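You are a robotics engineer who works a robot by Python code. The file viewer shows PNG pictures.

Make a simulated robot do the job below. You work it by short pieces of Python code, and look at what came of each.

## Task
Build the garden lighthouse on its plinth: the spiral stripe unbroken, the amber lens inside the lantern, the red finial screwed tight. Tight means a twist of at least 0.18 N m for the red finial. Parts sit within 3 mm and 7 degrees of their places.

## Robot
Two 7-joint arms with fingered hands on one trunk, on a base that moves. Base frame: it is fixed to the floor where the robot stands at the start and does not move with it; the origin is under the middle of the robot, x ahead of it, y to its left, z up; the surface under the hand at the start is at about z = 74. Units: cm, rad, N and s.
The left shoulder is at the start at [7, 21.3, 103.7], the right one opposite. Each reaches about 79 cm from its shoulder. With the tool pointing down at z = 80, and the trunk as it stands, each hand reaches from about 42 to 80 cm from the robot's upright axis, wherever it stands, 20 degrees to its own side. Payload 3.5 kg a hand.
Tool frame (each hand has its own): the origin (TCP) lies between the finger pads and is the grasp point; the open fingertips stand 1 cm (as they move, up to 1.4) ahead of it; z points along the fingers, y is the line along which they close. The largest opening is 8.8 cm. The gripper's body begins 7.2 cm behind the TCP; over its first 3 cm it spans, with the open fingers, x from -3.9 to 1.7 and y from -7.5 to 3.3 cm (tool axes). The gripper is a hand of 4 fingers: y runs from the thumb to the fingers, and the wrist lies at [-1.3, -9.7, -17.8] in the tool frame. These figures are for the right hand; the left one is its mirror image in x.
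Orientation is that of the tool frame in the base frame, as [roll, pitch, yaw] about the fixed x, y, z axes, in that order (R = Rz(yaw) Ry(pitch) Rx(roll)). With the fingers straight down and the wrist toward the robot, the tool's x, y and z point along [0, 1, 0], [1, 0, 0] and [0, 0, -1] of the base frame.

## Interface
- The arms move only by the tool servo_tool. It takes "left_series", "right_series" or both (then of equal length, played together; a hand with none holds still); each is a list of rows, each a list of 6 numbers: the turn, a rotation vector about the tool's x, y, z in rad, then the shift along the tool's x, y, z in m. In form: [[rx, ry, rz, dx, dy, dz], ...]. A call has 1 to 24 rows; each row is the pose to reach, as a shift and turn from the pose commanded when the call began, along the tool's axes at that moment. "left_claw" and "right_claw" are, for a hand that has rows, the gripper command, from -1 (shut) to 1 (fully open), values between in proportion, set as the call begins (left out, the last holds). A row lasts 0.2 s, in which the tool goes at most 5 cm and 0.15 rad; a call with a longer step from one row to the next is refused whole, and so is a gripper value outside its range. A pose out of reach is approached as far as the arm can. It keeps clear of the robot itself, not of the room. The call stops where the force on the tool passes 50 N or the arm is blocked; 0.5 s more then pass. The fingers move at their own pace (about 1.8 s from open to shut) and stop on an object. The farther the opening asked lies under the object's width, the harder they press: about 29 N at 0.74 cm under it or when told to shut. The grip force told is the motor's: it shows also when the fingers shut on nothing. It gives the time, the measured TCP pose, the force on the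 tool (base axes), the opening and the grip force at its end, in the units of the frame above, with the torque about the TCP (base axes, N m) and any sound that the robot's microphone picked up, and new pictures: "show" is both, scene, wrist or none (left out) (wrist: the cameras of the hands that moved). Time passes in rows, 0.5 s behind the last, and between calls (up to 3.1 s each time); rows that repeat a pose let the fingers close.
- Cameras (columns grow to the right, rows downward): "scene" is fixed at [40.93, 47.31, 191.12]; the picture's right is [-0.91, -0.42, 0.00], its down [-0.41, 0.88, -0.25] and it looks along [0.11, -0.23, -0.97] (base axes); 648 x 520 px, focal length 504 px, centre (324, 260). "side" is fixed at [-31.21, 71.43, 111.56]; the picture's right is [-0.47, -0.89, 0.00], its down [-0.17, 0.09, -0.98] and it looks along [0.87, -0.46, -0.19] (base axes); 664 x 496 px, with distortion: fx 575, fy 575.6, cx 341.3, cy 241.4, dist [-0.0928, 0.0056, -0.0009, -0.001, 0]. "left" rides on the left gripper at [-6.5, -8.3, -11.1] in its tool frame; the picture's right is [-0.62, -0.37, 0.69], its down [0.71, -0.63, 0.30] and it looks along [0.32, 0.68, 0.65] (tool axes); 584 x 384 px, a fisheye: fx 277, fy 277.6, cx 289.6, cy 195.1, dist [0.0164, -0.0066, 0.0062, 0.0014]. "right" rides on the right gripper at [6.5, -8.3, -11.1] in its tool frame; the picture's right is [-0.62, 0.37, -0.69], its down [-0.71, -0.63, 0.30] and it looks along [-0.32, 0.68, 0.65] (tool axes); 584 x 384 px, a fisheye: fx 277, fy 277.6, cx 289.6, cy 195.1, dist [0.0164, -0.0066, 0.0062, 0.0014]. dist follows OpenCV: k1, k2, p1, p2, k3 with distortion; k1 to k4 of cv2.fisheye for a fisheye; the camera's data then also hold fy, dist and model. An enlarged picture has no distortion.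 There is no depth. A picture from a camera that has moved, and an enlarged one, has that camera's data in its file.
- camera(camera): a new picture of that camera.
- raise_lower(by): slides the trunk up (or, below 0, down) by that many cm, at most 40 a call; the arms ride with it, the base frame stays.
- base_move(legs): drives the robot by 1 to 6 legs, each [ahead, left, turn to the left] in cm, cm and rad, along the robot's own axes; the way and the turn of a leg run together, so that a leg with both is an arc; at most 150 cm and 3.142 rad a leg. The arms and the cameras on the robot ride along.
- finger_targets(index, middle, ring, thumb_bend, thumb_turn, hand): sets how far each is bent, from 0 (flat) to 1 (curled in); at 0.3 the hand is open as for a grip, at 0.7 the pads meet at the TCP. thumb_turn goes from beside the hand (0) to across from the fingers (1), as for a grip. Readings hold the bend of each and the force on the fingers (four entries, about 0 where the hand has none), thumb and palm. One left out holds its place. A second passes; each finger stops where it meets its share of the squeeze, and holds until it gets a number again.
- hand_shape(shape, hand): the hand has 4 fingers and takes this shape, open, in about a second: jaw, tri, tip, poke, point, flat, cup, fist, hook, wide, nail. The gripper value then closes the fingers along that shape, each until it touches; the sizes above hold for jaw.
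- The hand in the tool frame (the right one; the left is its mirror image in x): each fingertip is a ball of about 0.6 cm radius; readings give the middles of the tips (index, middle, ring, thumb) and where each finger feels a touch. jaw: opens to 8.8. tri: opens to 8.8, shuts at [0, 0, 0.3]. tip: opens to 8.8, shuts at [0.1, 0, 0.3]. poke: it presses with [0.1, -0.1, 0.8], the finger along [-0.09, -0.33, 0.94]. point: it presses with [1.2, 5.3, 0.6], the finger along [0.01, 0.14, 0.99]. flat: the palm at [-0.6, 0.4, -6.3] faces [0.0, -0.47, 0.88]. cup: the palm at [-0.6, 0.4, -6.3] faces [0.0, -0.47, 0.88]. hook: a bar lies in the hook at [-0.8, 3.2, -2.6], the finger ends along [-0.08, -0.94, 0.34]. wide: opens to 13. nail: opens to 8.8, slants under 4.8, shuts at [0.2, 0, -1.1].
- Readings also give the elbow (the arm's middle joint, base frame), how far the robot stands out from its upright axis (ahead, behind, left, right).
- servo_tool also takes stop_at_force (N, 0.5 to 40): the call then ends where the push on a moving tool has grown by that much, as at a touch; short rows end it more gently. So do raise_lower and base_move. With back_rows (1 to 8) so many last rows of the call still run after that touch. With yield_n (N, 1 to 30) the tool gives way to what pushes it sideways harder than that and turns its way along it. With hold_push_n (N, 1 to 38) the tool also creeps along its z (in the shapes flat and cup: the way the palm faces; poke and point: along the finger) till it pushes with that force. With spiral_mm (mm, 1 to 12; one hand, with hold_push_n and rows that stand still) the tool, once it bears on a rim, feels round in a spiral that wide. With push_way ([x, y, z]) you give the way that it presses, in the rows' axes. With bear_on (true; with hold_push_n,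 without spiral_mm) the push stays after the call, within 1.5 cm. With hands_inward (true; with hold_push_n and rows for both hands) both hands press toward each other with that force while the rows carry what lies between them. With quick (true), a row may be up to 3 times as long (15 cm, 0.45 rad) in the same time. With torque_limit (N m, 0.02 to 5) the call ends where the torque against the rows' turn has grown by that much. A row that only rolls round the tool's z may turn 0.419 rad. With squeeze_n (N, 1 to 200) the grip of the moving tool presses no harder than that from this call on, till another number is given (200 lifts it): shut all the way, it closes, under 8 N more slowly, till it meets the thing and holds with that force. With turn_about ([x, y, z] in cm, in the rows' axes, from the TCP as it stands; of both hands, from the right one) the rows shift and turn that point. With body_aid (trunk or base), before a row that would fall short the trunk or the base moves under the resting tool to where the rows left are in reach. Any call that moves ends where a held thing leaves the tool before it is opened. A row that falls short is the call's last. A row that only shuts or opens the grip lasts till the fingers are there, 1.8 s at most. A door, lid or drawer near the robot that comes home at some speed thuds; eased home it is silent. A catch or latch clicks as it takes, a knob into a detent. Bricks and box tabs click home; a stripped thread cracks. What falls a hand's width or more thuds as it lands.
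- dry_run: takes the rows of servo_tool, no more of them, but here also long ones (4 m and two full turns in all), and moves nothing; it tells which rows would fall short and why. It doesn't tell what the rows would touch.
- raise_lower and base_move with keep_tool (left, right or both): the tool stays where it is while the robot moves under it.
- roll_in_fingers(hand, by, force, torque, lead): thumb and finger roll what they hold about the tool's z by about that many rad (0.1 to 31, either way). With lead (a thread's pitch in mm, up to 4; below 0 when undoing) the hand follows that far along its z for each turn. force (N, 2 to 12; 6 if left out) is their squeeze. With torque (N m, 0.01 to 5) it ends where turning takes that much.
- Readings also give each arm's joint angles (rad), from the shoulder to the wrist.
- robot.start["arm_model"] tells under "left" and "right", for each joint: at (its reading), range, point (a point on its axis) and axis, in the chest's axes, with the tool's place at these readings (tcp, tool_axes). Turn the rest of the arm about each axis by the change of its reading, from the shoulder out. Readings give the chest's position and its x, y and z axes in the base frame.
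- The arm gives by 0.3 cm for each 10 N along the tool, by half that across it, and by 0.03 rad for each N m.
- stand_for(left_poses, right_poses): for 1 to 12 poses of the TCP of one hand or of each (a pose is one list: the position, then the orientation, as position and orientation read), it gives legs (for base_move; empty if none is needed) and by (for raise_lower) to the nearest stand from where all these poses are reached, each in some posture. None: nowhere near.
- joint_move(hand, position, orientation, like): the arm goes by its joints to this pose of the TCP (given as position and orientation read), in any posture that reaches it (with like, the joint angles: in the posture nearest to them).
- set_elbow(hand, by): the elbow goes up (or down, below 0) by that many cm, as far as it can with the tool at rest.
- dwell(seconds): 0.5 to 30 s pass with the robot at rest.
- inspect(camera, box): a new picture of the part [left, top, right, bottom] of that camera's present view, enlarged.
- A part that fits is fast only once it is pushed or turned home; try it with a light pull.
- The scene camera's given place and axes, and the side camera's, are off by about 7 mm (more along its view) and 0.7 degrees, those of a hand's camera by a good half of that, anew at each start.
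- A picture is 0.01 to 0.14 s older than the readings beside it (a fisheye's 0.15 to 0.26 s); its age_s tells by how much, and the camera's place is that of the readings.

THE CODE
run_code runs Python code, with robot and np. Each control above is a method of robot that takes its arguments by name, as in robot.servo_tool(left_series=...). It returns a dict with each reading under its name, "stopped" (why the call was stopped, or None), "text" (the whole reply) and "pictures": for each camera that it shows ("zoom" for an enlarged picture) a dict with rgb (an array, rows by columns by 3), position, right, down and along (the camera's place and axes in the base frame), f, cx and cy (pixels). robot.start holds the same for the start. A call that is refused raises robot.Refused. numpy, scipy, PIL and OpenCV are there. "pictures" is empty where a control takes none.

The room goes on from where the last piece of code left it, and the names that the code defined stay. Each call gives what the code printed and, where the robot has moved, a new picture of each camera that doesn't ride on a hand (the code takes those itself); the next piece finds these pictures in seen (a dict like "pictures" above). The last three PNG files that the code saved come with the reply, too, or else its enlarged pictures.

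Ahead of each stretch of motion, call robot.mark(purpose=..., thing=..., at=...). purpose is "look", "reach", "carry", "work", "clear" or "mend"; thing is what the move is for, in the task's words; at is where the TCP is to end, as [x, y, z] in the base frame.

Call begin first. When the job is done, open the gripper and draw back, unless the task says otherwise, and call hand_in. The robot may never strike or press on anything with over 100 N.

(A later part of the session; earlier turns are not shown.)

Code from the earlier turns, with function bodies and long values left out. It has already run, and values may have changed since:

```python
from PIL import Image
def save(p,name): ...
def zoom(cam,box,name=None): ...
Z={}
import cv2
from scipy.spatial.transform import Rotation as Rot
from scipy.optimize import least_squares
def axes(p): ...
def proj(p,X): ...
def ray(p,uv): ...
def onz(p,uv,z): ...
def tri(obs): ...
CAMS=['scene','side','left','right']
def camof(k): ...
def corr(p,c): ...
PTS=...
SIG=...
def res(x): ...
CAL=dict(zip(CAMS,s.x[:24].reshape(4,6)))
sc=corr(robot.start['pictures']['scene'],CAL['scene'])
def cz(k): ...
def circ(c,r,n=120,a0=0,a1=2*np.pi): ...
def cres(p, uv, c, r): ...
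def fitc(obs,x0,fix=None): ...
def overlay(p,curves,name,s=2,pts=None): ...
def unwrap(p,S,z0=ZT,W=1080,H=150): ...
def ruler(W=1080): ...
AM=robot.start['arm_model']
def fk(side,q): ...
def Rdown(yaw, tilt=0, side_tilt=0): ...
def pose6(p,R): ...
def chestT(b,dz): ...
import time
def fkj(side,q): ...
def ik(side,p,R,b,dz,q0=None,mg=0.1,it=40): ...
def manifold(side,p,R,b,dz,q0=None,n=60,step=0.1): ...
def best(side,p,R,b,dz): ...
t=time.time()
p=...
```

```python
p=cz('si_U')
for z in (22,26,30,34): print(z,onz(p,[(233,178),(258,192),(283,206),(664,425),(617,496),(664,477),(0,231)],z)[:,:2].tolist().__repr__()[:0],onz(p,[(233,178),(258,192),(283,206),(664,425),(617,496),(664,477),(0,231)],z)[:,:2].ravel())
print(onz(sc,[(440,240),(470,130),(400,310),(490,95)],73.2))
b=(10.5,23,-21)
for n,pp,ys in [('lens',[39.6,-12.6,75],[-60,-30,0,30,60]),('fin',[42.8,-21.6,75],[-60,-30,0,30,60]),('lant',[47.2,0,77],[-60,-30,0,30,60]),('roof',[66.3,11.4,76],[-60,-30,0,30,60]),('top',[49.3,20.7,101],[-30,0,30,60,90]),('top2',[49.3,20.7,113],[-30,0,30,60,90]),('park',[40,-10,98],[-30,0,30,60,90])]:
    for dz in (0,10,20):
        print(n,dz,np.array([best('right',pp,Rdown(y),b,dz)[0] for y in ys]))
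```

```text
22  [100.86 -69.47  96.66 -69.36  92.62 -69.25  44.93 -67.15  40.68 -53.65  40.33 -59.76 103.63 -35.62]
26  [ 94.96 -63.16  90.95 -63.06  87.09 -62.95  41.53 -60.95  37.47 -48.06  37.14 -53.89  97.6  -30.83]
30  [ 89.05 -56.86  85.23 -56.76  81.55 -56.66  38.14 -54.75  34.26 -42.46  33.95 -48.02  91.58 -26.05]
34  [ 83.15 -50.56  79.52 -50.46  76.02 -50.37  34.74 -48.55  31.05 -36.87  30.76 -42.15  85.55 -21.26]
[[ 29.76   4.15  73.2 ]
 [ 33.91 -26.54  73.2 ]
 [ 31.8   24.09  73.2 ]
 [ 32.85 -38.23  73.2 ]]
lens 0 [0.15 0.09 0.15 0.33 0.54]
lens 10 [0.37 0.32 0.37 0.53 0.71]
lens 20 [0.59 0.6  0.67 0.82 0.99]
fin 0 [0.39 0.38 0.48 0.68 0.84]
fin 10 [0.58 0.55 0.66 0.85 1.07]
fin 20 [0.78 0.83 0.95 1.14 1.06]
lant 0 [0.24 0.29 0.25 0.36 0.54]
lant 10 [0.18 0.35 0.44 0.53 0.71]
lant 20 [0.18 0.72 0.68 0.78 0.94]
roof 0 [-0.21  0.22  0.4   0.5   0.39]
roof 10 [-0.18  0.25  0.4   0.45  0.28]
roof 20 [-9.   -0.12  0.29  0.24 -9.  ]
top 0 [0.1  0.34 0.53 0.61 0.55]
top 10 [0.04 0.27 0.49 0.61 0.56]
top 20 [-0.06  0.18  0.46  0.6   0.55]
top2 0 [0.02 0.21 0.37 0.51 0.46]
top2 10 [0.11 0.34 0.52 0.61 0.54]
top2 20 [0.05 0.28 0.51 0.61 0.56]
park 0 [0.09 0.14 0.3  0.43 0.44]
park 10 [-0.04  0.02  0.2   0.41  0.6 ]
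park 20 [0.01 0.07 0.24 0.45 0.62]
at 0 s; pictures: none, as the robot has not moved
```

```python
from scipy.spatial.transform import Slerp
LAST=dict(robot.start)
def upd(r):
    for k,v in r.items():
        if k not in('pictures',): LAST[k]=v
    return r
def cur(side): return np.array(LAST[side+'_position'],float),Rot.from_euler('xyz',LAST[side+'_orientation']).as_matrix()
def yawof(R): return float(np.degrees(np.arctan2(R[1,1],R[0,1])))
def brief(r,sides=('left','right')):
    print('t',r.get('clock'),'stopped:',r.get('stopped'),'| base',r.get('robot x, y, heading'),'chest z',r.get('chest position',[0,0,0])[2])
    for s in sides:
        p=np.array(r[s+'_position']);R=Rot.from_euler('xyz',r[s+'_orientation']).as_matrix()
        print(' ',s,p,'yaw %.1f'%yawof(R),'lean',np.degrees(R[:2,2]),'F',r[s+'_contact_force'],'M',r[s+'_moment'],'w',r[s+'_gripper_width'],'grip',r[s+'_finger_force'],r[s+'_finger forces'])
        print('     q',r[s+'_joint angles'],'elbow',r[s+'_elbow'])
    for k in r:
        if 'sound' in k or 'heard' in k: print(k,r[k])
def plan(side,wps,v=3.6,w=0.12,rnd=4.0,n=None,start=None,ease=(1,1)):
    # smooth path through waypoints [(pos,R)], corners rounded; returns list of poses
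    p0,R0=cur(side) if start is None else start
    P=[p0]+[np.array(a,float) for a,_ in wps]; Rs=Rot.from_matrix([R0]+[b for _,b in wps])
    L=[max(np.linalg.norm(P[i+1]-P[i])/v,(Rs[i+1]*Rs[i].inv()).magnitude()/w,1e-3) for i in range(len(wps))]
    S=np.r_[0,np.cumsum(L)]; ss=np.linspace(0,S[-1],600)
    PP=np.stack([np.interp(ss,S,[p[i] for p in P]) for i in range(3)],1); RV=(Slerp(S,Rs)(ss)*Rs[0].inv()).as_rotvec()
    D=np.c_[PP,RV]
    if len(wps)>1 and rnd>0:
        k=int(min(rnd/v/(S[-1]/600),280))
        if k>1:
            pad=np.vstack([2*D[0]-D[k:0:-1],D,2*D[-1]-D[-2:-k-2:-1]]); ker=np.ones(2*k+1)/(2*k+1)
            D=np.stack([np.convolve(pad[:,i],ker,'valid') for i in range(6)],1)
    if n is None: n=int(min(24,max(2,np.ceil(S[-1]+1.0*sum(ease)))))
    t=np.linspace(0,n,400); ta=min(2.0,n/2); vel=np.ones_like(t)
    if ease[0]: vel=np.minimum(vel,t/ta+0.05)
    if ease[1]: vel=np.minimum(vel,(n-t)/ta+0.05)
    c=np.cumsum(vel); c=(c-c[0])/(c[-1]-c[0]); u=np.interp(np.arange(1,n+1),t,c)*S[-1]
    Q=np.stack([np.interp(u,ss,D[:,i]) for i in range(6)],1)
    return [(q[:3],(Rot.from_rotvec(q[3:])*Rs[0]).as_matrix()) for q in Q]
def rows(side,poses):
    p0,R0=cur(side)
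    return [[float(x) for x in np.r_[Rot.from_matrix(R0.T@R).as_rotvec(),R0.T@(p-p0)/100]] for p,R in poses]
def dry(side,poses):
    r=robot.dry_run(**{side+'_series':rows(side,poses)}); print(r['text']); return r
def go(side,poses,claw=None,show='none',quiet=False,**kw):
    a={side+'_series':rows(side,poses),'show':show}
    if claw is not None: a[side+'_claw']=claw
    r=upd(robot.servo_tool(**a,**kw))
    if not quiet: brief(r,(side,))
    return r
ps=plan('right',[([47,-7,101],Rdown(12)),([41,-19,101],Rdown(50))])
dry('right',ps)
print(len(ps),[p for p,_ in ps])
```

```text
every row is in reach
right fingertips at the last pose, as now bent (base frame): [[43.6, -15.0, 100.9], [44.8, -15.9, 100.8], [45.8, -16.8, 101.1], [37.7, -23.0, 100.9]]
11 [array([ 55.22,  -3.05, 100.34]), array([ 52.86,  -4.19, 100.53]), array([ 49.94,  -5.6 , 100.76]), array([ 47.58,  -7.18, 100.93]), array([ 46.03,  -8.99, 101.  ]), array([ 45.02, -10.95, 101.  ]), array([ 44.04, -12.92, 101.  ]), array([ 43.05, -14.89, 101.  ]), array([ 42.07, -16.86, 101.  ]), array([ 41.29, -18.42, 101.  ]), array([ 41., -19., 101.])]
at 0 s; pictures: scene, side
```

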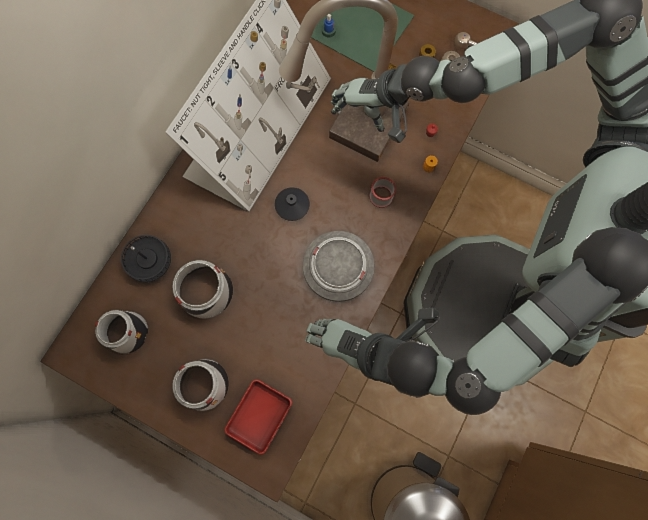

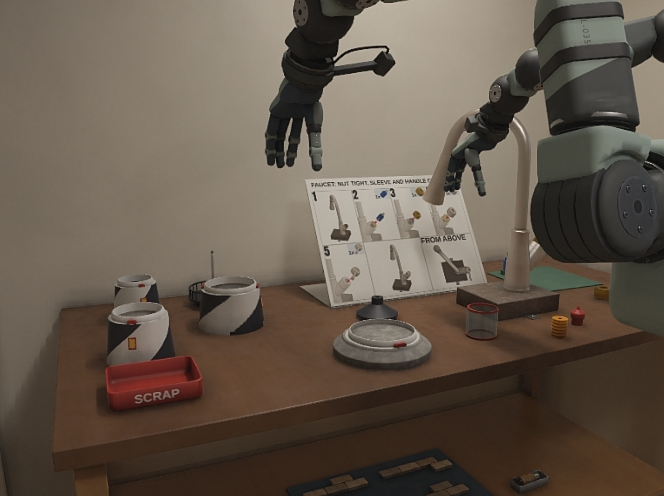

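```python
robot.mark(purpose='clear',thing='right hand, away from the faucet before the drive',at=[41,-19,101])
go('right',ps)
th=np.radians(-23); V=np.array([[np.sin(th),-(1-np.cos(th))],[1-np.cos(th),np.sin(th)]])/th
v=np.linalg.solve(V,np.array([10.0,22.8])); print(v)
robot.mark(purpose='reach',thing='bottom tower section',at=[62.6,43.3,107])
r=upd(robot.base_move(legs=[[float(v[0]),float(v[1]),float(th)]])); brief(r); print(r['text'])
```

```text
t 3.5 stopped: None | base [-0.06, 0.17, 0.002] chest z 103.83
  right [ 40.92 -19.12 100.97] yaw 49.8 lean [0.34 0.13] F [-0.5, 0.1, -0.3] M [-0.01, -0.01, 0.0] w 8.75 grip 0.1 [0.0, 0.0, 0.0, 0.0, 0.1, 0.0]
     q [2.704, 1.052, 1.009, 2.136, 0.97, -0.506, -1.133] elbow [15.77, -45.67, 118.37]
[ 5.29 24.5 ]
t 5.7 stopped: None | base [10.34, 23.06, -0.404] chest z 103.67
  left [ 62.82  43.11 107.13] yaw -23.3 lean [-0.08  0.04] F [0.2, -0.1, -0.6] M [0.02, 0.01, 0.0] w 8.77 grip 0.0 [0.0, 0.1, 0.1, 0.0, 0.1, 0.0]
     q [2.927, -0.14, -1.091, 1.934, -0.977, -0.534, -0.213] elbow [31.33, 35.4, 132.56]
  right [ 40.29 -10.55 101.07] yaw 26.7 lean [ 0.36 -0.01] F [-0.1, 0.6, 0.8] M [-0.01, -0.03, 0.02] w 8.75 grip 0.1 [0.1, 0.0, 0.0, 0.1, 0.1, 0.0]
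     q [2.704, 1.054, 1.009, 2.136, 0.972, -0.506, -1.134] elbow [6.53, -25.13, 118.3]
clock: 5.7
left_position: [62.82, 43.11, 107.13]
left_orientation: [-3.14, 0.0, 1.165]
left_contact_force: [0.2, -0.1, -0.6]
left_moment: [0.02, 0.01, 0.0]
left_gripper_width: 8.77
left_finger_force: 0.0
left_shape: jaw
left_bend: [0.3, 0.3, 0.3, 0.3, 0.97]
left_finger forces: [0.0, 0.1, 0.1, 0.0, 0.1, 0.0]
left_fingertips: [[-0.46, 4.81, 0.26], [0.9, 4.99, 0.33], [2.28, 4.97, -0.05], [0.08, -4.9, 0.18]]
left_joint angles: [2.927, -0.14, -1.091, 1.934, -0.977, -0.534, -0.213]
left_elbow: [31.33, 35.4, 132.56]
right_position: [40.29, -10.55, 101.07]
right_orientation: [3.136, 0.003, 2.036]
right_contact_force: [-0.1, 0.6, 0.8]
right_moment: [-0.01, -0.03, 0.02]
right_gripper_width: 8.75
right_finger_force: 0.1
right_shape: jaw
right_bend: [0.3, 0.3, 0.3, 0.3, 0.97]
right_finger forces: [0.1, 0.0, 0.0, 0.1, 0.1, 0.0]
right_fingertips: [[0.44, 4.91, 0.06], [-0.88, 4.99, 0.26], [-2.3, 4.99, -0.04], [-0.02, -4.99, 0.08]]
right_joint angles: [2.704, 1.054, 1.009, 2.136, 0.972, -0.506, -1.134]
right_elbow: [6.53, -25.13, 118.3]
trunk travel left (down, up): [-60.1, 23.9]
robot x, y, heading: [10.34, 23.06, -0.404]
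stands out: [47.0, 26.5, 44.6, 53.0]
chest position: [10.51, 23.03, 103.67]
chest axes: [[0.9189, -0.3944, -0.0023], [0.3944, 0.9189, -0.0004], [0.0023, -0.0005, 1.0]]
at 6 s; pictures: scene, side
```

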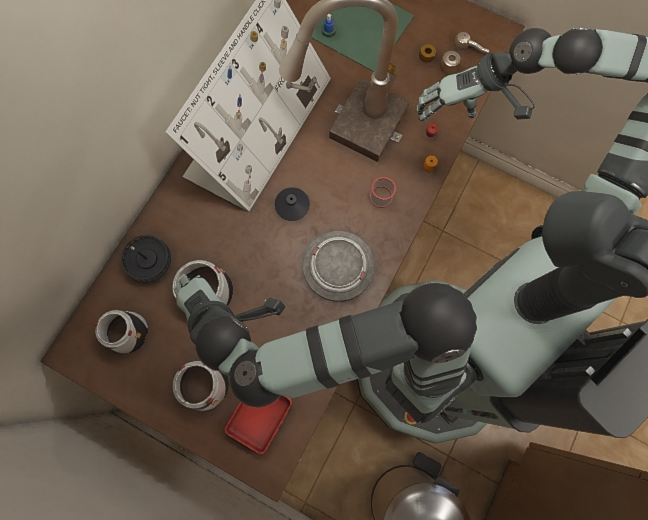

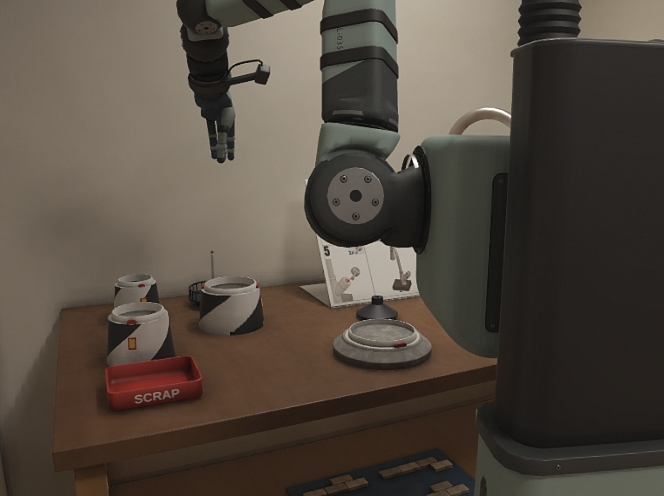

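```python
robot.mark(purpose='reach',thing='bottom tower section',at=[75.3,39.7,78])
r=upd(robot.hand_shape(shape='wide',hand='left')); brief(r,('left',)); print(r['left_fingertips'],r['left_bend'])
def shot(cam,key=None,name=None):
    p=robot.camera(camera=cam)['pictures'][cam]
    if key: Z[key]=p
    if name: save(p,name)
    return p
shot('left','l_1','z1.png'); shot('right','r_1','z2.png')
Z['si_h1']=zoom('side',[170,70,280,180],'z3.png')
```

```text
t 6.6 stopped: None | base [10.34, 23.08, -0.404] chest z 103.67
  left [ 62.71  42.97 107.2 ] yaw -23.3 lean [-0.06  0.09] F [-2.2, 0.2, 0.0] M [-0.04, -0.01, 0.03] w 12.8 grip 0.0 [0.0, 0.1, 0.0, 0.0, 0.1, 0.0]
     q [2.929, -0.14, -1.091, 1.936, -0.977, -0.534, -0.213] elbow [31.33, 35.4, 132.56]
[[-0.47, 6.99, -1.27], [0.87, 7.02, -1.1], [2.37, 6.76, -1.09], [-0.01, -7.03, -1.25]] [0.14, 0.16, 0.15, 0.0, 1.0]
at 7 s; pictures: scene, side, z1.png, z2.png, z3.png
```

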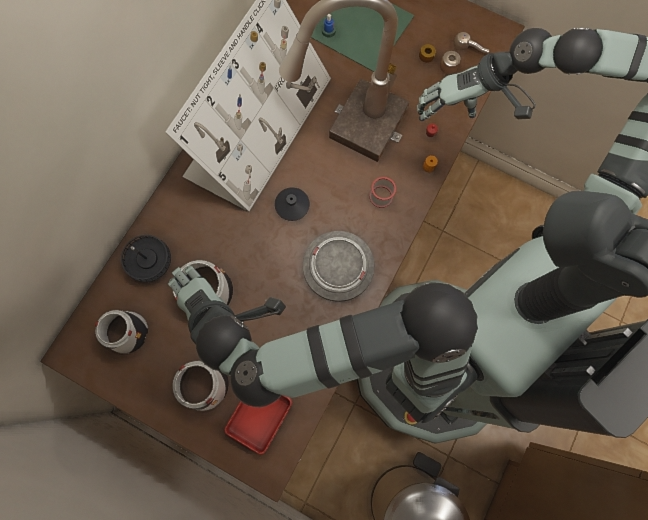

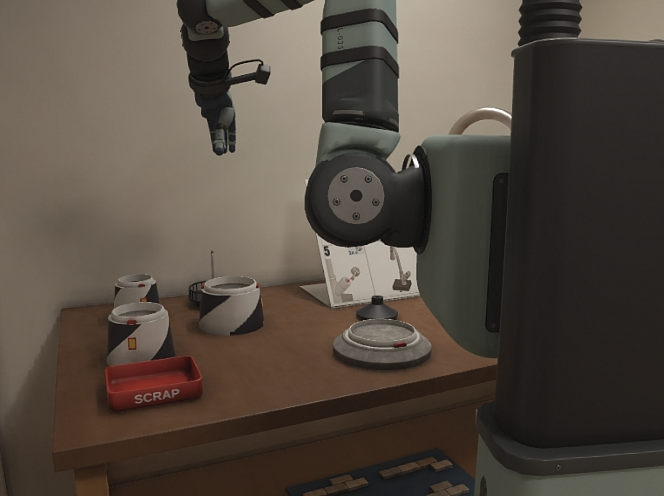

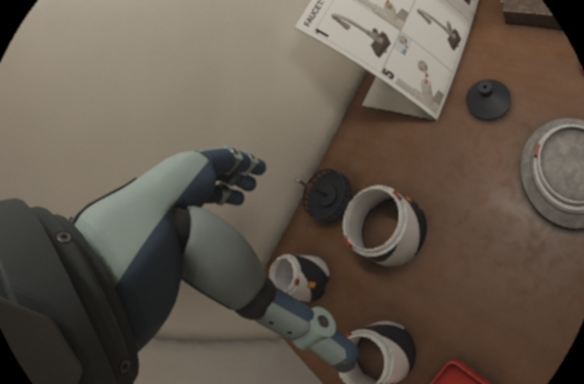

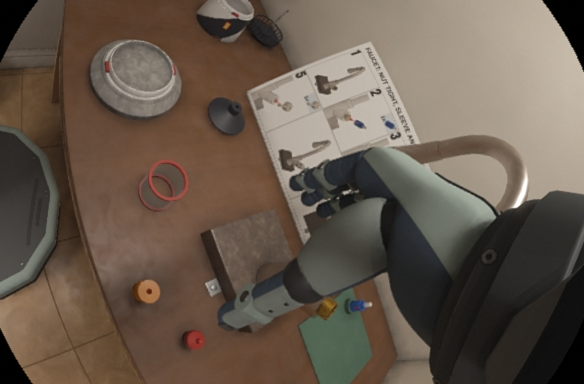

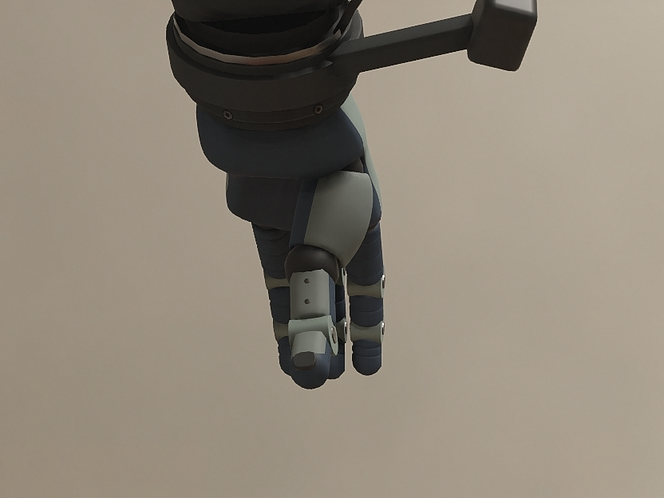

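```python
def side_view(p,side,x0,name=None,S=40,yr=(-10,10),zr=(-10,3)):
    P0,R0=cur(side)
    y=np.arange(yr[0],yr[1],1/S); z=np.arange(zr[0],zr[1],1/S); Y,Zz=np.meshgrid(y,z)
    X=np.stack([np.full_like(Y,x0),Y,Zz],-1).reshape(-1,3)@R0.T+P0
    uv=proj(p,X).reshape(*Y.shape,2).astype('float32')
    im=cv2.remap(np.asarray(p['rgb']).astype('uint8'),uv[...,0],uv[...,1],cv2.INTER_CUBIC)
    im=np.clip(im*1.5,0,255).astype('uint8')
    for a in range(yr[0],yr[1]):
        cv2.line(im,((a-yr[0])*S,0),((a-yr[0])*S,im.shape[0]),(255,255,0) if a==0 else (90,90,90),1); cv2.putText(im,str(a),((a-yr[0])*S+2,12),0,.4,(255,255,255),1)
    for a in range(zr[0],zr[1]):
        cv2.line(im,(0,(a-zr[0])*S),(im.shape[1],(a-zr[0])*S),(255,255,0) if a==0 else (90,90,90),1); cv2.putText(im,str(a),(2,(a-zr[0])*S+12),0,.4,(255,255,255),1)
    for t in LAST[side+'_fingertips']: cv2.circle(im,(int((t[1]-yr[0])*S),int((t[2]-zr[0])*S)),int(.6*S),(0,255,0),1)
    if name: Image.fromarray(im).save(name)
    return im
Z['l_hand']=zoom('left',[150,130,380,384],'z1.png')
side_view(cz('l_hand'),'left',-0.2,'z2.png');
```

```text
at 7 s; pictures: z1.png, z2.png
```

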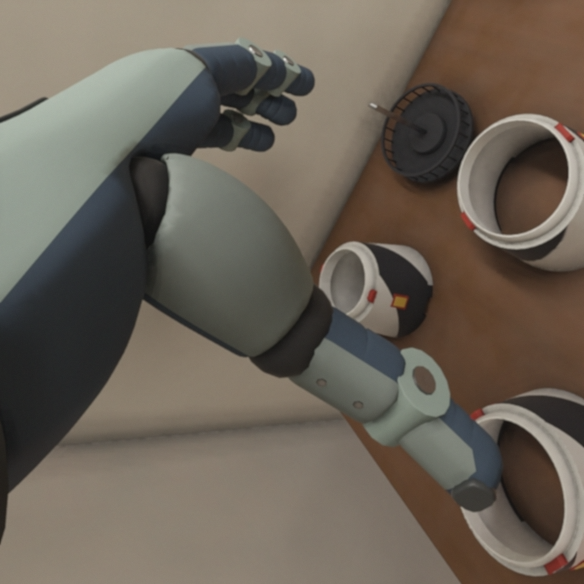

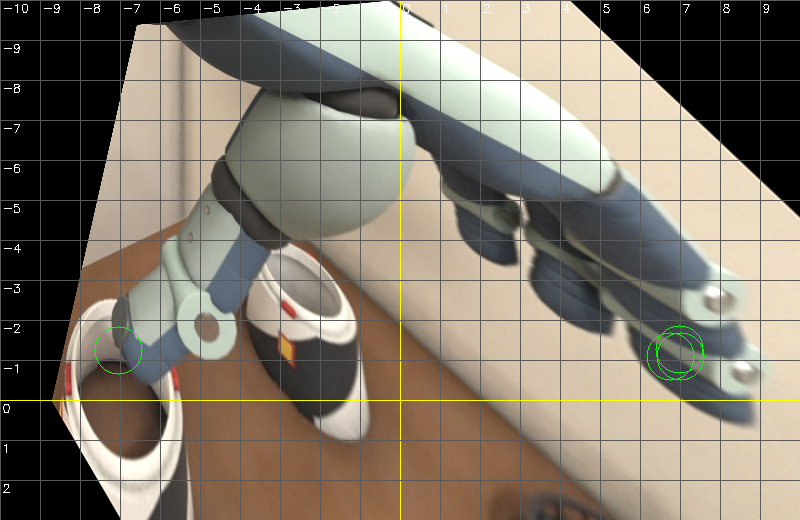

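```python
P0,R0=cur('left')
print(proj(cz('r_1'),[P0,P0+R0@np.array([0,7,-1]),P0+R0@np.array([0,-7,-1])]))
for box in ([215,-130,315,-50],[100,0,420,10]):
    try:
        Z['r_lh']=zoom('right',box,'z1.png'); print(box,'ok',{a:b for a,b in Z['r_lh'].items() if a!='rgb'}); break
    except Exception as e: print(e)
print(proj(cz('r_lh'),[P0,P0+R0@np.array([0,7,-1]),P0+R0@np.array([0,-7,-1])]))
side_view(cz('r_lh'),'left',0,'z2.png');
```

```text
[[ 269.99 -110.67]
 [ 301.35  -91.34]
 [ 243.2  -137.64]]
-130 is not a number from 0 to 384
[100, 0, 420, 10] ok {'position': array([ 29.86,  -8.37, 112.07]), 'right': array([ 0.6 , -0.39,  0.7 ]), 'down': array([-0.24, -0.92, -0.31]), 'along': array([ 0.76,  0.01, -0.65]), 'f': 359.1, 'cx': 362.2, 'cy': 618.7, 'age_s': 0.222}
[[ 319.15  -50.94]
 [ 385.9    41.97]
 [ 243.74 -229.  ]]
at 7 s; pictures: z1.png, z2.png
```

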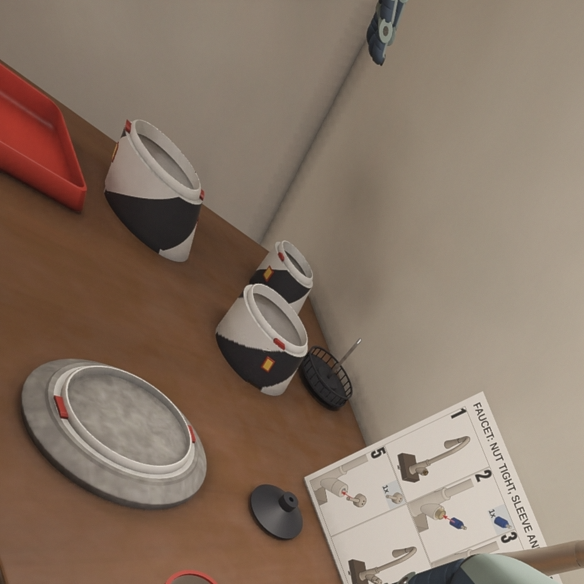

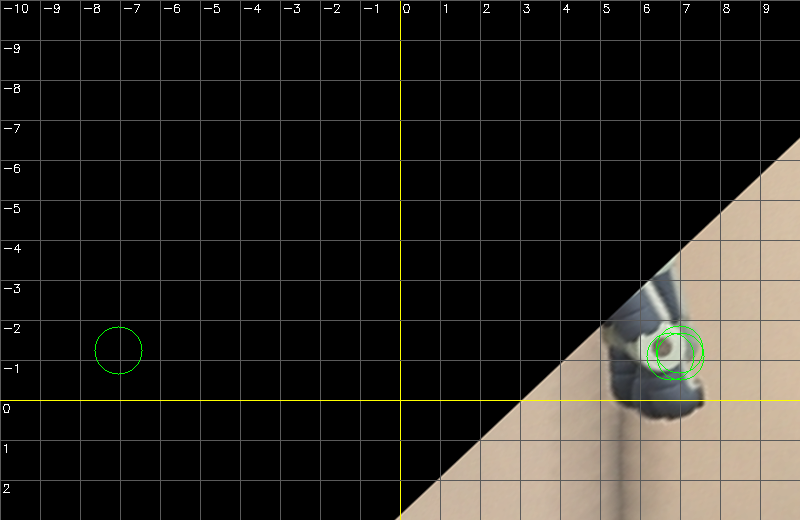

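```python
Z['r_lh']=zoom('right',[60,0,480,4],'z1.png')
side_view(cz('r_lh'),'left',0,'z2.png')
p=cz('si_h1'); tips=np.array(LAST['left_fingertips'])@R0.T+P0
overlay(p,[],'z3.png',s=1,pts=tips)
```

```text
at 7 s; pictures: z1.png, z2.png, z3.png
```

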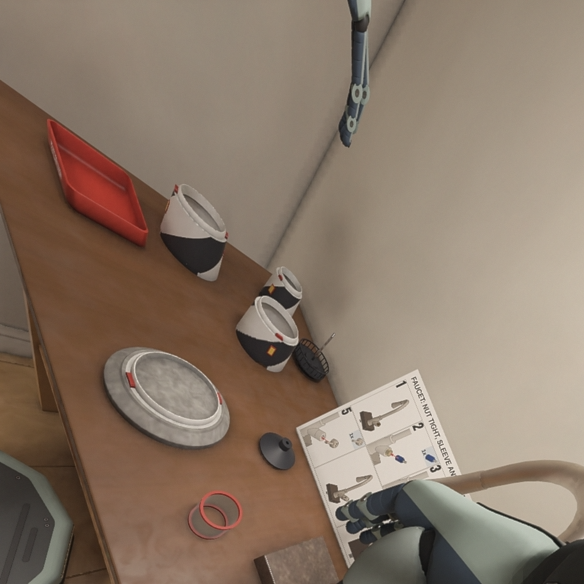

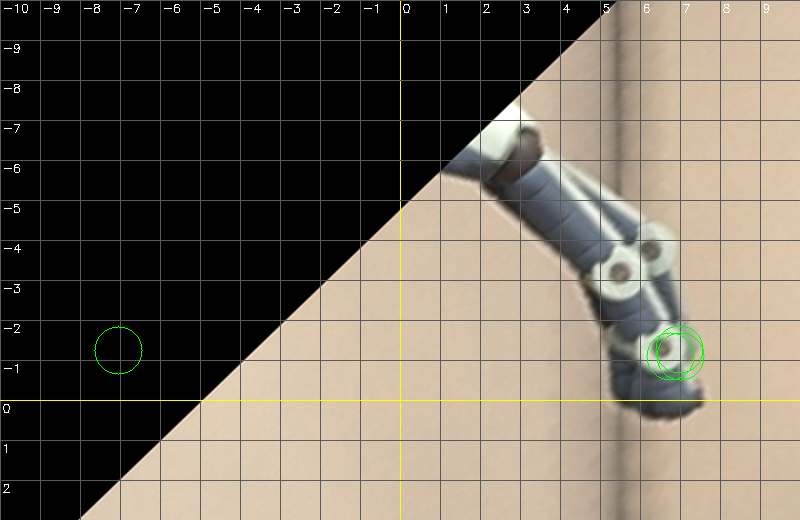

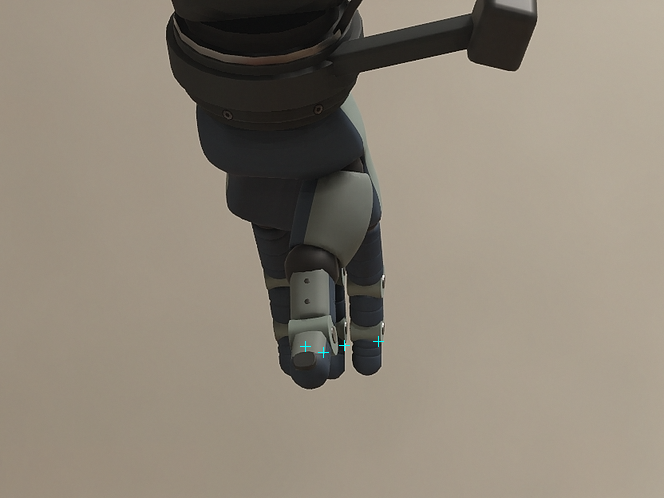

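```python
def zoom_at(cam,X,rad,key=None,name=None,minpx=None):
    base=robot.camera(camera=cam)['pictures'][cam]; b=corr(base,CAL[cam]); H,W=base['rgb'].shape[:2]
    X=np.array(X,float); d=X-b['position']; d/=np.linalg.norm(d); a=np.cross(d,[0.3,0.1,1]); a/=np.linalg.norm(a); c=np.cross(d,a)
    t=np.linspace(0,2*np.pi,16); uv=proj(b,X+rad*(np.cos(t)[:,None]*a+np.sin(t)[:,None]*c))
    lo=uv.min(0);hi=uv.max(0)
    box=[float(np.clip(lo[0],0,W-4)),float(np.clip(lo[1],0,H-4)),float(np.clip(hi[0],4,W)),float(np.clip(hi[1],4,H))]
    p=zoom(cam,[int(round(v)) for v in box],name)
    if key: Z[key]=p
    return p
zoom_at('left',[80,39,80],11,'l_1A','z1.png')
zoom_at('left',[68,13,75],8,'l_1R','z2.png')
zoom_at('right',[49.3,20.7,76],9,'r_1P','z3.png');
```

```text
at 7 s; pictures: z1.png, z2.png, z3.png
```

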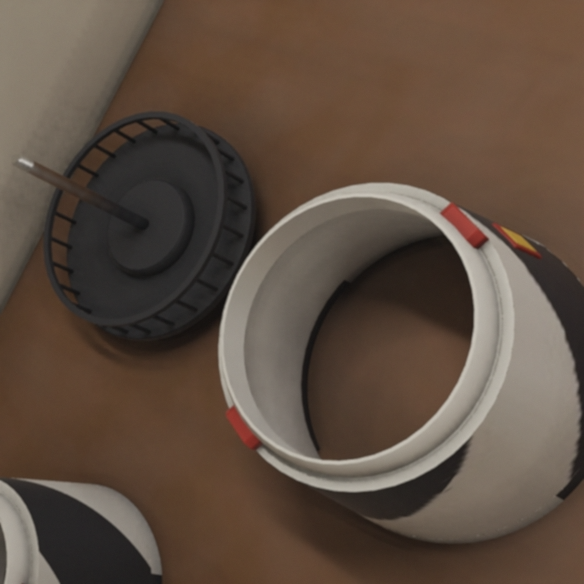

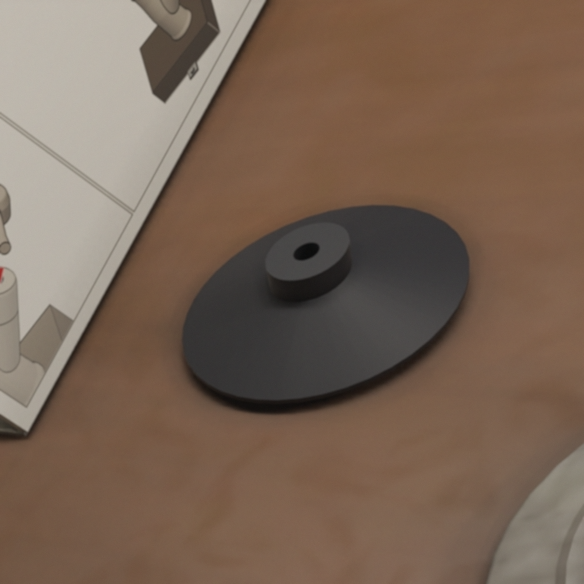

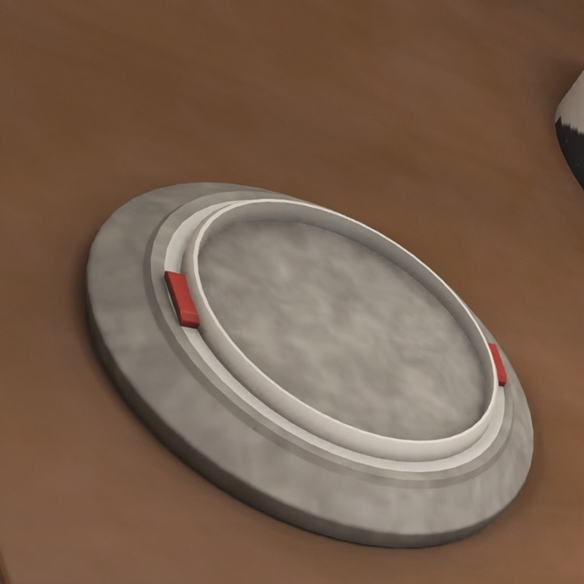

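```python
zoom_at('right',[68,13,75],8,'r_1R','z1.png')
zoom_at('right',[41,-17,75],7,'r_1S','z2.png')
zoom_at('right',[80,39,80],11,'r_1A','z3.png');
```

```text
at 7 s; pictures: z1.png, z2.png, z3.png
```

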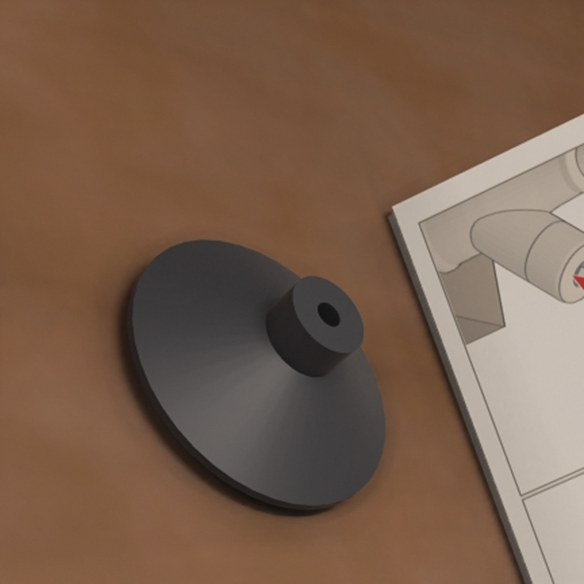

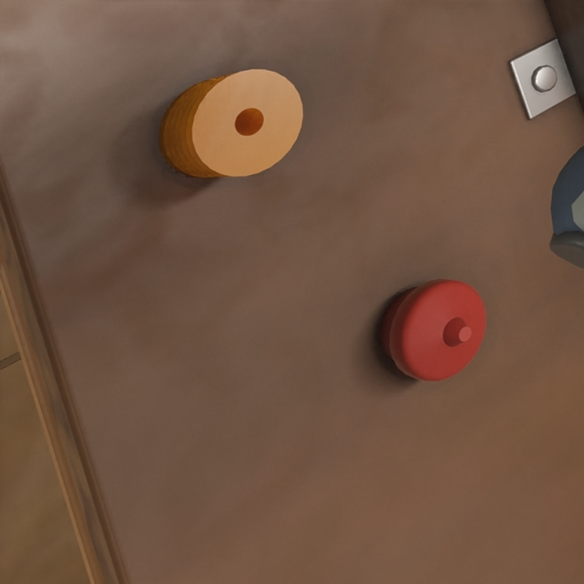

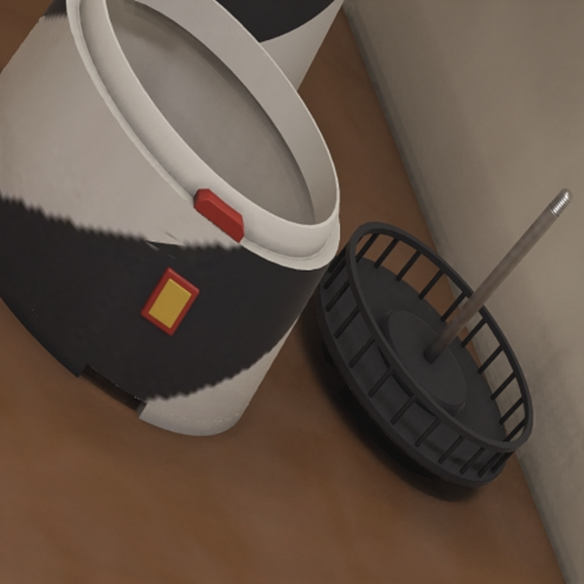

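```python
PTS['rod']+=[('l_1A',(20,162)),('r_1A',(567,192))]
PTS['Al1']+=[('l_1A',(463,224)),('r_1A',(221,207))]
PTS['Al2']+=[('l_1A',(241,427))]
PTS['Aw']=[('sc_A',(434,156)),('si_A',(460,293)),('l_A',(414,262)),('r_A',(351,418)),('l_1A',(517,239)),('r_1A',(170,302))]
PTS['roof']+=[('l_1R',(306.5,251)),('r_1R',(329,314))]
PTS['poster']=[('sc_R',(36,262)),('si_P',(88,134)),('r_R',(525,151)),('l_1R',(27,431)),('r_1R',(393,207))]
PTS['Pl1']+=[('r_1P',(183,297))]
PTS['Pl2']+=[('r_1P',(497,363))]
PTS['fin']+=[('r_1S',(465,334))]
PTS['lens']+=[('r_1S',(249,121))]
PTS['rodfoot']=[('sc_G',(326,259)),('l_1A',(143,224)),('r_1A',(431,355)),('l_G',(298,286))]
def tipsW(r,side):
    return np.array(r[side+'_fingertips'])@Rot.from_euler('xyz',r[side+'_orientation']).as_matrix().T+np.array(r[side+'_position'])
TL=tipsW(LAST,'left'); TR=tipsW(LAST,'right')
Z['r_hand']=zoom('right',[200,140,380,345],'z1.png')
Z['sc_rh']=zoom('scene',[400,55,508,142],'z2.png')
Z['sc_lh']=zoom('scene',[140,235,248,322],'z3.png')
def ba(extra=[],verbose=True):
    global CAL
    names=list(PTS); X0=np.array([tri([(cz(k),uv) for k,uv in PTS[n]])[0] for n in names])
    poses=sorted({tuple(np.round(Z[k]['position'],2)) for n in names for k,_ in PTS[n] if camof(k) in('left','right')})
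    pid={k:poses.index(tuple(np.round(Z[k]['position'],2))) for k in Z if Z[k] is not None and tuple(np.round(Z[k]['position'],2)) in poses}
    npz=len(poses)
    def res(x,rep=False):
        C=dict(zip(CAMS,x[:24].reshape(4,6))); N=x[24:24+6*npz].reshape(-1,6); X=x[24+6*npz:].reshape(-1,3); r=[]; cache={}
        def cam(k):
            if k not in cache: cache[k]=corr(Z[k],C[camof(k)]+(N[pid[k]] if k in pid else 0))
            return cache[k]
        for n,P in zip(names,X):
            e=[proj(cam(k),P)[0]-uv for k,uv in PTS[n]]; r+=list(np.ravel(e)/1.5)
            if rep: print(n,P,np.round(np.linalg.norm(e,axis=1),1))
        for k,uv,P,sg in extra:
            p=cam(k); d=ray(p,uv)[0]; v=P-p['position']; e=v-d*(v@d); r+=list(e/sg)
            if rep: print('known',k,e)
        for c in CAMS: r+=list(C[c]/SIG[c])
        r+=list((N/np.array([.04,.04,.04,.0012,.0012,.0012])).ravel())
        return np.array(r)
    s=least_squares(res,np.r_[np.concatenate([CAL[c] for c in CAMS]),np.zeros(6*npz),X0.ravel()],loss='soft_l1',x_scale='jac')
    CAL=dict(zip(CAMS,s.x[:24].reshape(4,6)))
    for c in CAMS: print(c,CAL[c][:3],np.degrees(CAL[c][3:]))
    if verbose: res(s.x,True)
    return dict(zip(names,s.x[24+6*npz:].reshape(-1,3)))
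W=ba()
for k,T in [('l_hand',TL),('si_h1',TL),('r_lh',TL),('r_hand',TR),('sc_rh',TR),('sc_lh',TL)]: print(k,proj(cz(k),T).round(0).tolist())
```

```text
scene [0.34 0.11 0.43] [-0.55  0.15  0.  ]
side [0.07 0.37 0.74] [0.21 0.34 0.13]
left [-0.15  0.11 -0.26] [0.28 0.15 0.17]
right [ 0.04  0.25 -0.23] [ 0.06 -0.18 -0.01]
rod [90.13 38.53 85.61] [1.  0.5 1.1 0.1 2.3 0.3]
Al1 [72.39 34.55 81.82] [2.2 3.2 1.5 1.2 0.7 1.9]
Al2 [76.74 44.23 81.94] [0.2 0.2 0.4]
Aw [72.19 33.92 78.18] [0.5 1.3 0.6 1.4 1.7 0.2]
Cl [82.91 54.82 81.76] [0.6 0.7 0.6]
Cw [82.18 54.8  78.25] [0.2 0.4]
Bl [60.78 59.93 81.84] [0.5 1.  0.2]
Bw [60.14 60.28 78.25] [0.7 1.4 1. ]
roof [65.64 11.34 77.9 ] [0.7 1.2 1.5 1.7 0.7 1. ]
poster [74.41 17.48 74.19] [1.6 2.6 1.9 1.7 1.4]
Pl1 [42.86 20.98 77.19] [1.5 1.  1.6 1.2]
Pl2 [54.96 20.26 77.07] [0.8 0.5 2.9]
fin [ 42.23 -21.3   77.21] [0.6 0.4 0.5]
lens [ 39.07 -12.31  77.09] [0.7 0.9 0.6]
fb [51.33 -8.3  77.04] [1.7 0.7 7. ]
rodfoot [90.19 38.54 76.55] [1.6 1.  1.1 0.4]
l_hand [[288.0, 71.0], [272.0, 99.0], [252.0, 130.0], [477.0, 485.0]]
si_h1 [[367.0, 348.0], [333.0, 352.0], [294.0, 353.0], [312.0, 358.0]]
r_lh [[353.0, 133.0], [351.0, 130.0], [348.0, 123.0], [256.0, -51.0]]
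r_hand [[327.0, 122.0], [352.0, 158.0], [391.0, 191.0], [147.0, 497.0]]
sc_rh [[144.0, 365.0], [137.0, 332.0], [136.0, 289.0], [440.0, 347.0]]
sc_lh [[289.0, 210.0], [252.0, 242.0], [215.0, 283.0], [594.0, 598.0]]
at 7 s; pictures: z1.png, z2.png, z3.png
```

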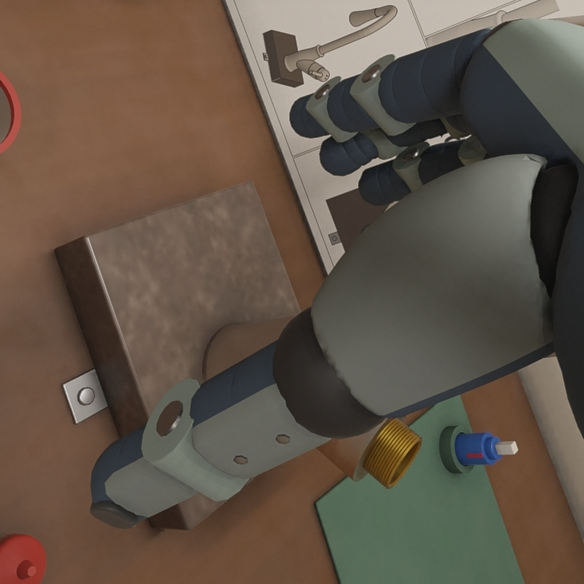

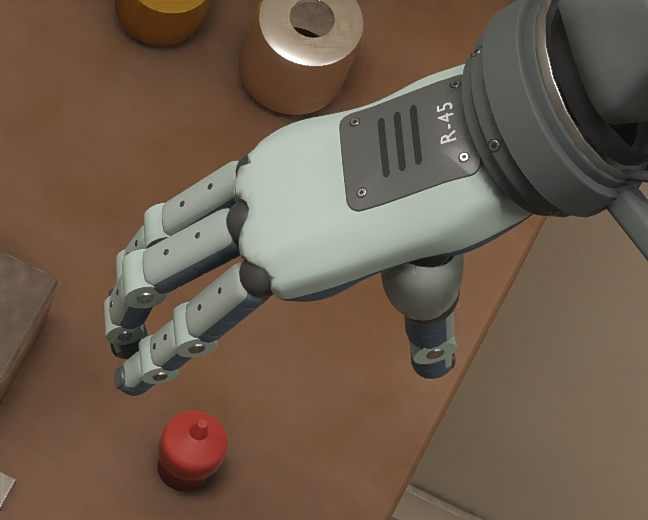

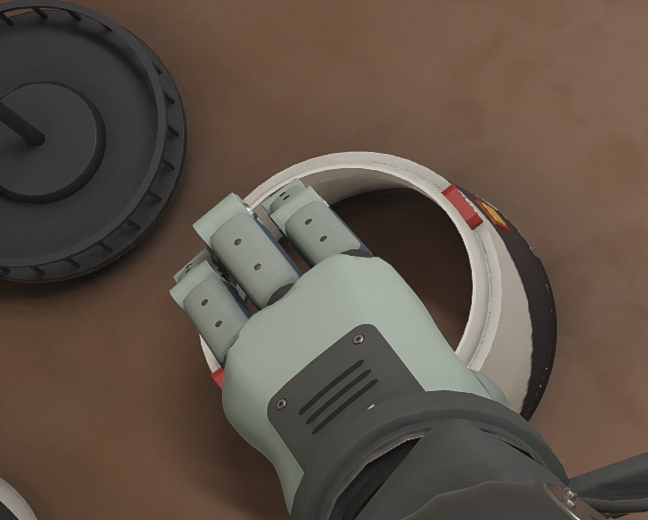

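```python
ANCH=[('r_hand',(310,117),TR[0],.15),('r_hand',(340,155),TR[1],.15),('r_hand',(378,186),TR[2],.15),('r_hand',(127,487),TR[3],.15),
('l_hand',(301,82),TL[0],.15),('l_hand',(281,109),TL[1],.15),('l_hand',(259,138),TL[2],.15),('l_hand',(471,472),TL[3],.15),
('si_h1',(367,359),TL[0],.15),('si_h1',(309,370),TL[3],.15),('sc_rh',(133,377),TR[0],.15),('sc_rh',(433,358),TR[3],.15)]
W=ba(ANCH)
CIRC={
'A_in':([('sc_A',[(155,245),(280,360),(412,225),(290,108),(190,150),(370,320),(200,335)]),('si_A',[(191,210),(312,172),(432,195),(310,229)]),('l_A',[(168,330),(295,194),(336,240),(225,389)]),('l_1A',[(222,345),(360,196),(473,310),(330,459)])],[75,39.4,82.3,4.8]),
'A_sh':([('sc_A',[(137,250),(295,92),(441,240),(285,389),(390,345),(180,145)]),('si_A',[(173,236),(310,260),(451,222),(240,258),(400,248)]),('l_A',[(235,417),(305,184),(293,396),(350,315)]),('l_1A',[(380,183),(513,320),(350,492),(470,440)])],[75,39.4,81.3,5.6]),
'A_b':([('sc_A',[(497,265),(335,438),(445,390),(480,200),(400,422)]),('si_A',[(310,450),(200,440),(400,437),(163,412),(466,402)]),('l_A',[(335,491),(390,473),(455,400),(477,335),(290,479)]),('l_1A',[(460,543),(563,499)])],[75,39.4,74,6.4]),
'B_sh':([('sc_B',[(167,275),(310,127),(440,260),(300,407)]),('si_T',[(96,240),(140,259),(230,253),(286,222)]),('l_B',[(240,141),(310,240),(285,340)])],[65,58.4,81.4,5]),
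'C_sh':([('sc_C',[(153,255),(275,133),(376,225),(255,355)]),('si_T',[(119,139),(160,147),(230,141),(248,127)])],[86.5,55.6,81.4,4]),
'P_in':([('sc_P',[(182,240),(325,105),(467,245),(325,382)]),('si_P',[(182,243),(340,193),(503,245),(340,299)]),('r_R',[(183,270),(100,185),(0,150),(100,374),(0,402)]),('r_1P',[(198,255),(270,201),(495,380),(420,439),(300,395)])],[49,20.6,77.7,5.5]),
'P_sh':([('sc_P',[(160,250),(325,91),(487,245),(325,410)]),('si_P',[(159,272),(340,334),(527,270),(240,322)]),('r_R',[(217,280),(110,398),(0,432)]),('r_1P',[(165,255),(410,471),(504,410),(270,420)])],[49,20.6,76.8,6.4]),
'G_rail':([('sc_G',[(175,262),(325,118),(453,235),(300,387),(400,350),(220,165)]),('si_A',[(113,228),(150,201),(205,191)]),('l_A',[(120,225),(220,87),(268,135),(165,265)]),('l_1A',[(44,245),(160,112),(226,200),(120,326)])],[90.3,38.5,77.7,5.4]),
}
def fitall():
    for n,(o,x0) in CIRC.items(): print(n,*fitc(o,x0))
fitall()
```

```text
scene [0.51 0.01 0.  ] [-0.48  0.13  0.02]
side [0.14 0.15 0.66] [0.35 0.39 0.08]
left [-0.33 -0.15 -0.7 ] [0.28 0.1  0.14]
right [ 0.38  0.33 -0.54] [ 0.12 -0.14  0.03]
rod [90.07 38.36 86.1 ] [0.9 0.5 1.1 0.2 2.1 0.3]
Al1 [72.33 34.37 82.29] [2.3 3.1 1.2 0.9 0.8 1.7]
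Al2 [76.69 44.06 82.41] [0.1 0.3 0.4]
Aw [72.14 33.74 78.66] [0.5 1.4 0.6 1.4 1.4 0.3]
Cl [82.85 54.65 82.23] [0.5 0.5 0.5]
Cw [82.12 54.63 78.74] [0.2 0.4]
Bl [60.73 59.77 82.27] [0.6 0.9 0.3]
Bw [60.09 60.12 78.67] [0.7 1.7 1.2]
roof [65.56 11.15 78.4 ] [0.9 1.1 1.3 1.7 0.9 0.8]
poster [74.35 17.29 74.69] [1.6 2.3 1.7 1.8 1.3]
Pl1 [42.82 20.81 77.64] [1.8 1.2 2.1 1.3]
Pl2 [54.9  20.09 77.53] [0.7 0.7 3.3]
fin [ 42.15 -21.43  77.75] [0.5 0.3 0.4]
lens [ 39.01 -12.48  77.6 ] [0.5 1.  0.6]
fb [51.26 -8.46 77.56] [1.6 0.7 7.2]
rodfoot [90.14 38.37 77.05] [1.5 1.2 1.1 0.3]
known r_hand [ 0.03 -0.1   0.03]
known r_hand [-0.03  0.01 -0.04]
known r_hand [-0.04 -0.04 -0.05]
known r_hand [0.07 0.01 0.03]
known l_hand [ 0.14 -0.    0.21]
known l_hand [ 0.08 -0.09  0.11]
known l_hand [ 0.01 -0.06 -0.  ]
known l_hand [-0.25  0.03 -0.09]
known si_h1 [ 0.03  0.1  -0.02]
known si_h1 [-0.    0.01 -0.02]
known sc_rh [-0.09 -0.08  0.04]
known sc_rh [ 0.05 -0.01 -0.  ]
A_in [74.66 39.14 82.73  4.73] 1.92
A_sh [74.62 39.17 81.72  5.62] 1.6
A_b [74.56 39.24 74.2   6.33] 1.13
B_sh [64.9  58.19 81.76  4.78] 1.8
C_sh [86.45 55.34 81.82  4.01] 1.08
P_in [48.84 20.44 78.13  5.52] 2.08
P_sh [48.84 20.45 77.21  6.4 ] 0.8
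G_rail [90.16 38.37 78.15  5.37] 0.83
at 7 s; pictures: none, as the robot has not moved
```

```python
PL=np.array([48.84,20.45]); PLYAW=-3.4
cA=np.array([74.60,39.19])
def tcp_for(center,z,yaw,off=(0.45,0.15)):
    R=Rdown(yaw); p=np.r_[center,z]-R@np.array([off[0],off[1],0]); return p,R
for ya in (5,15,28):
    yp=ya-69.2
    seq=[tcp_for(cA,88,ya),tcp_for(cA,79.9,ya),tcp_for(cA,86,ya),tcp_for((cA+PL)/2,87,(ya+yp)/2),tcp_for(PL,86,yp),tcp_for(PL,82.9,yp),tcp_for(PL,92,yp)]
    print(ya); dry('left',seq)
```

```text
5
left hand would fall short: row 5, 6, 7 (row 5: joint 4 at its end (1 is at the shoulder); short by 4.2 cm and 0.157 rad; the last pose is in reach with the trunk moved by -5.0 cm; with body_aid the robot looks for a place from which the rows are in reach)
left fingertips at the last pose, as now bent (base frame): [[50.9, 13.9, 93.3], [52.1, 14.5, 93.2], [53.3, 15.3, 93.2], [45.2, 26.7, 93.3]]
15
left hand would fall short: row 5, 6, 7 (row 5: joint 4 at its end (1 is at the shoulder); short by 7.0 cm and 0.262 rad; the last pose is in reach with the trunk moved by -5.0 cm; with body_aid the robot looks for a place from which the rows are in reach)
left fingertips at the last pose, as now bent (base frame): [[52.0, 14.4, 93.3], [53.1, 15.2, 93.2], [54.1, 16.2, 93.2], [44.2, 26.0, 93.3]]
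28
left hand would fall short: row 5, 6, 7 (row 5: joint 4 at its end (1 is at the shoulder); short by 8.0 cm and 0.297 rad; the last pose is in reach with the trunk moved by -5.0 cm; with body_aid the robot looks for a place from which the rows are in reach)
left fingertips at the last pose, as now bent (base frame): [[53.3, 15.3, 93.3], [54.2, 16.3, 93.2], [55.0, 17.5, 93.2], [43.0, 24.9, 93.3]]
at 7 s; pictures: scene, side
```

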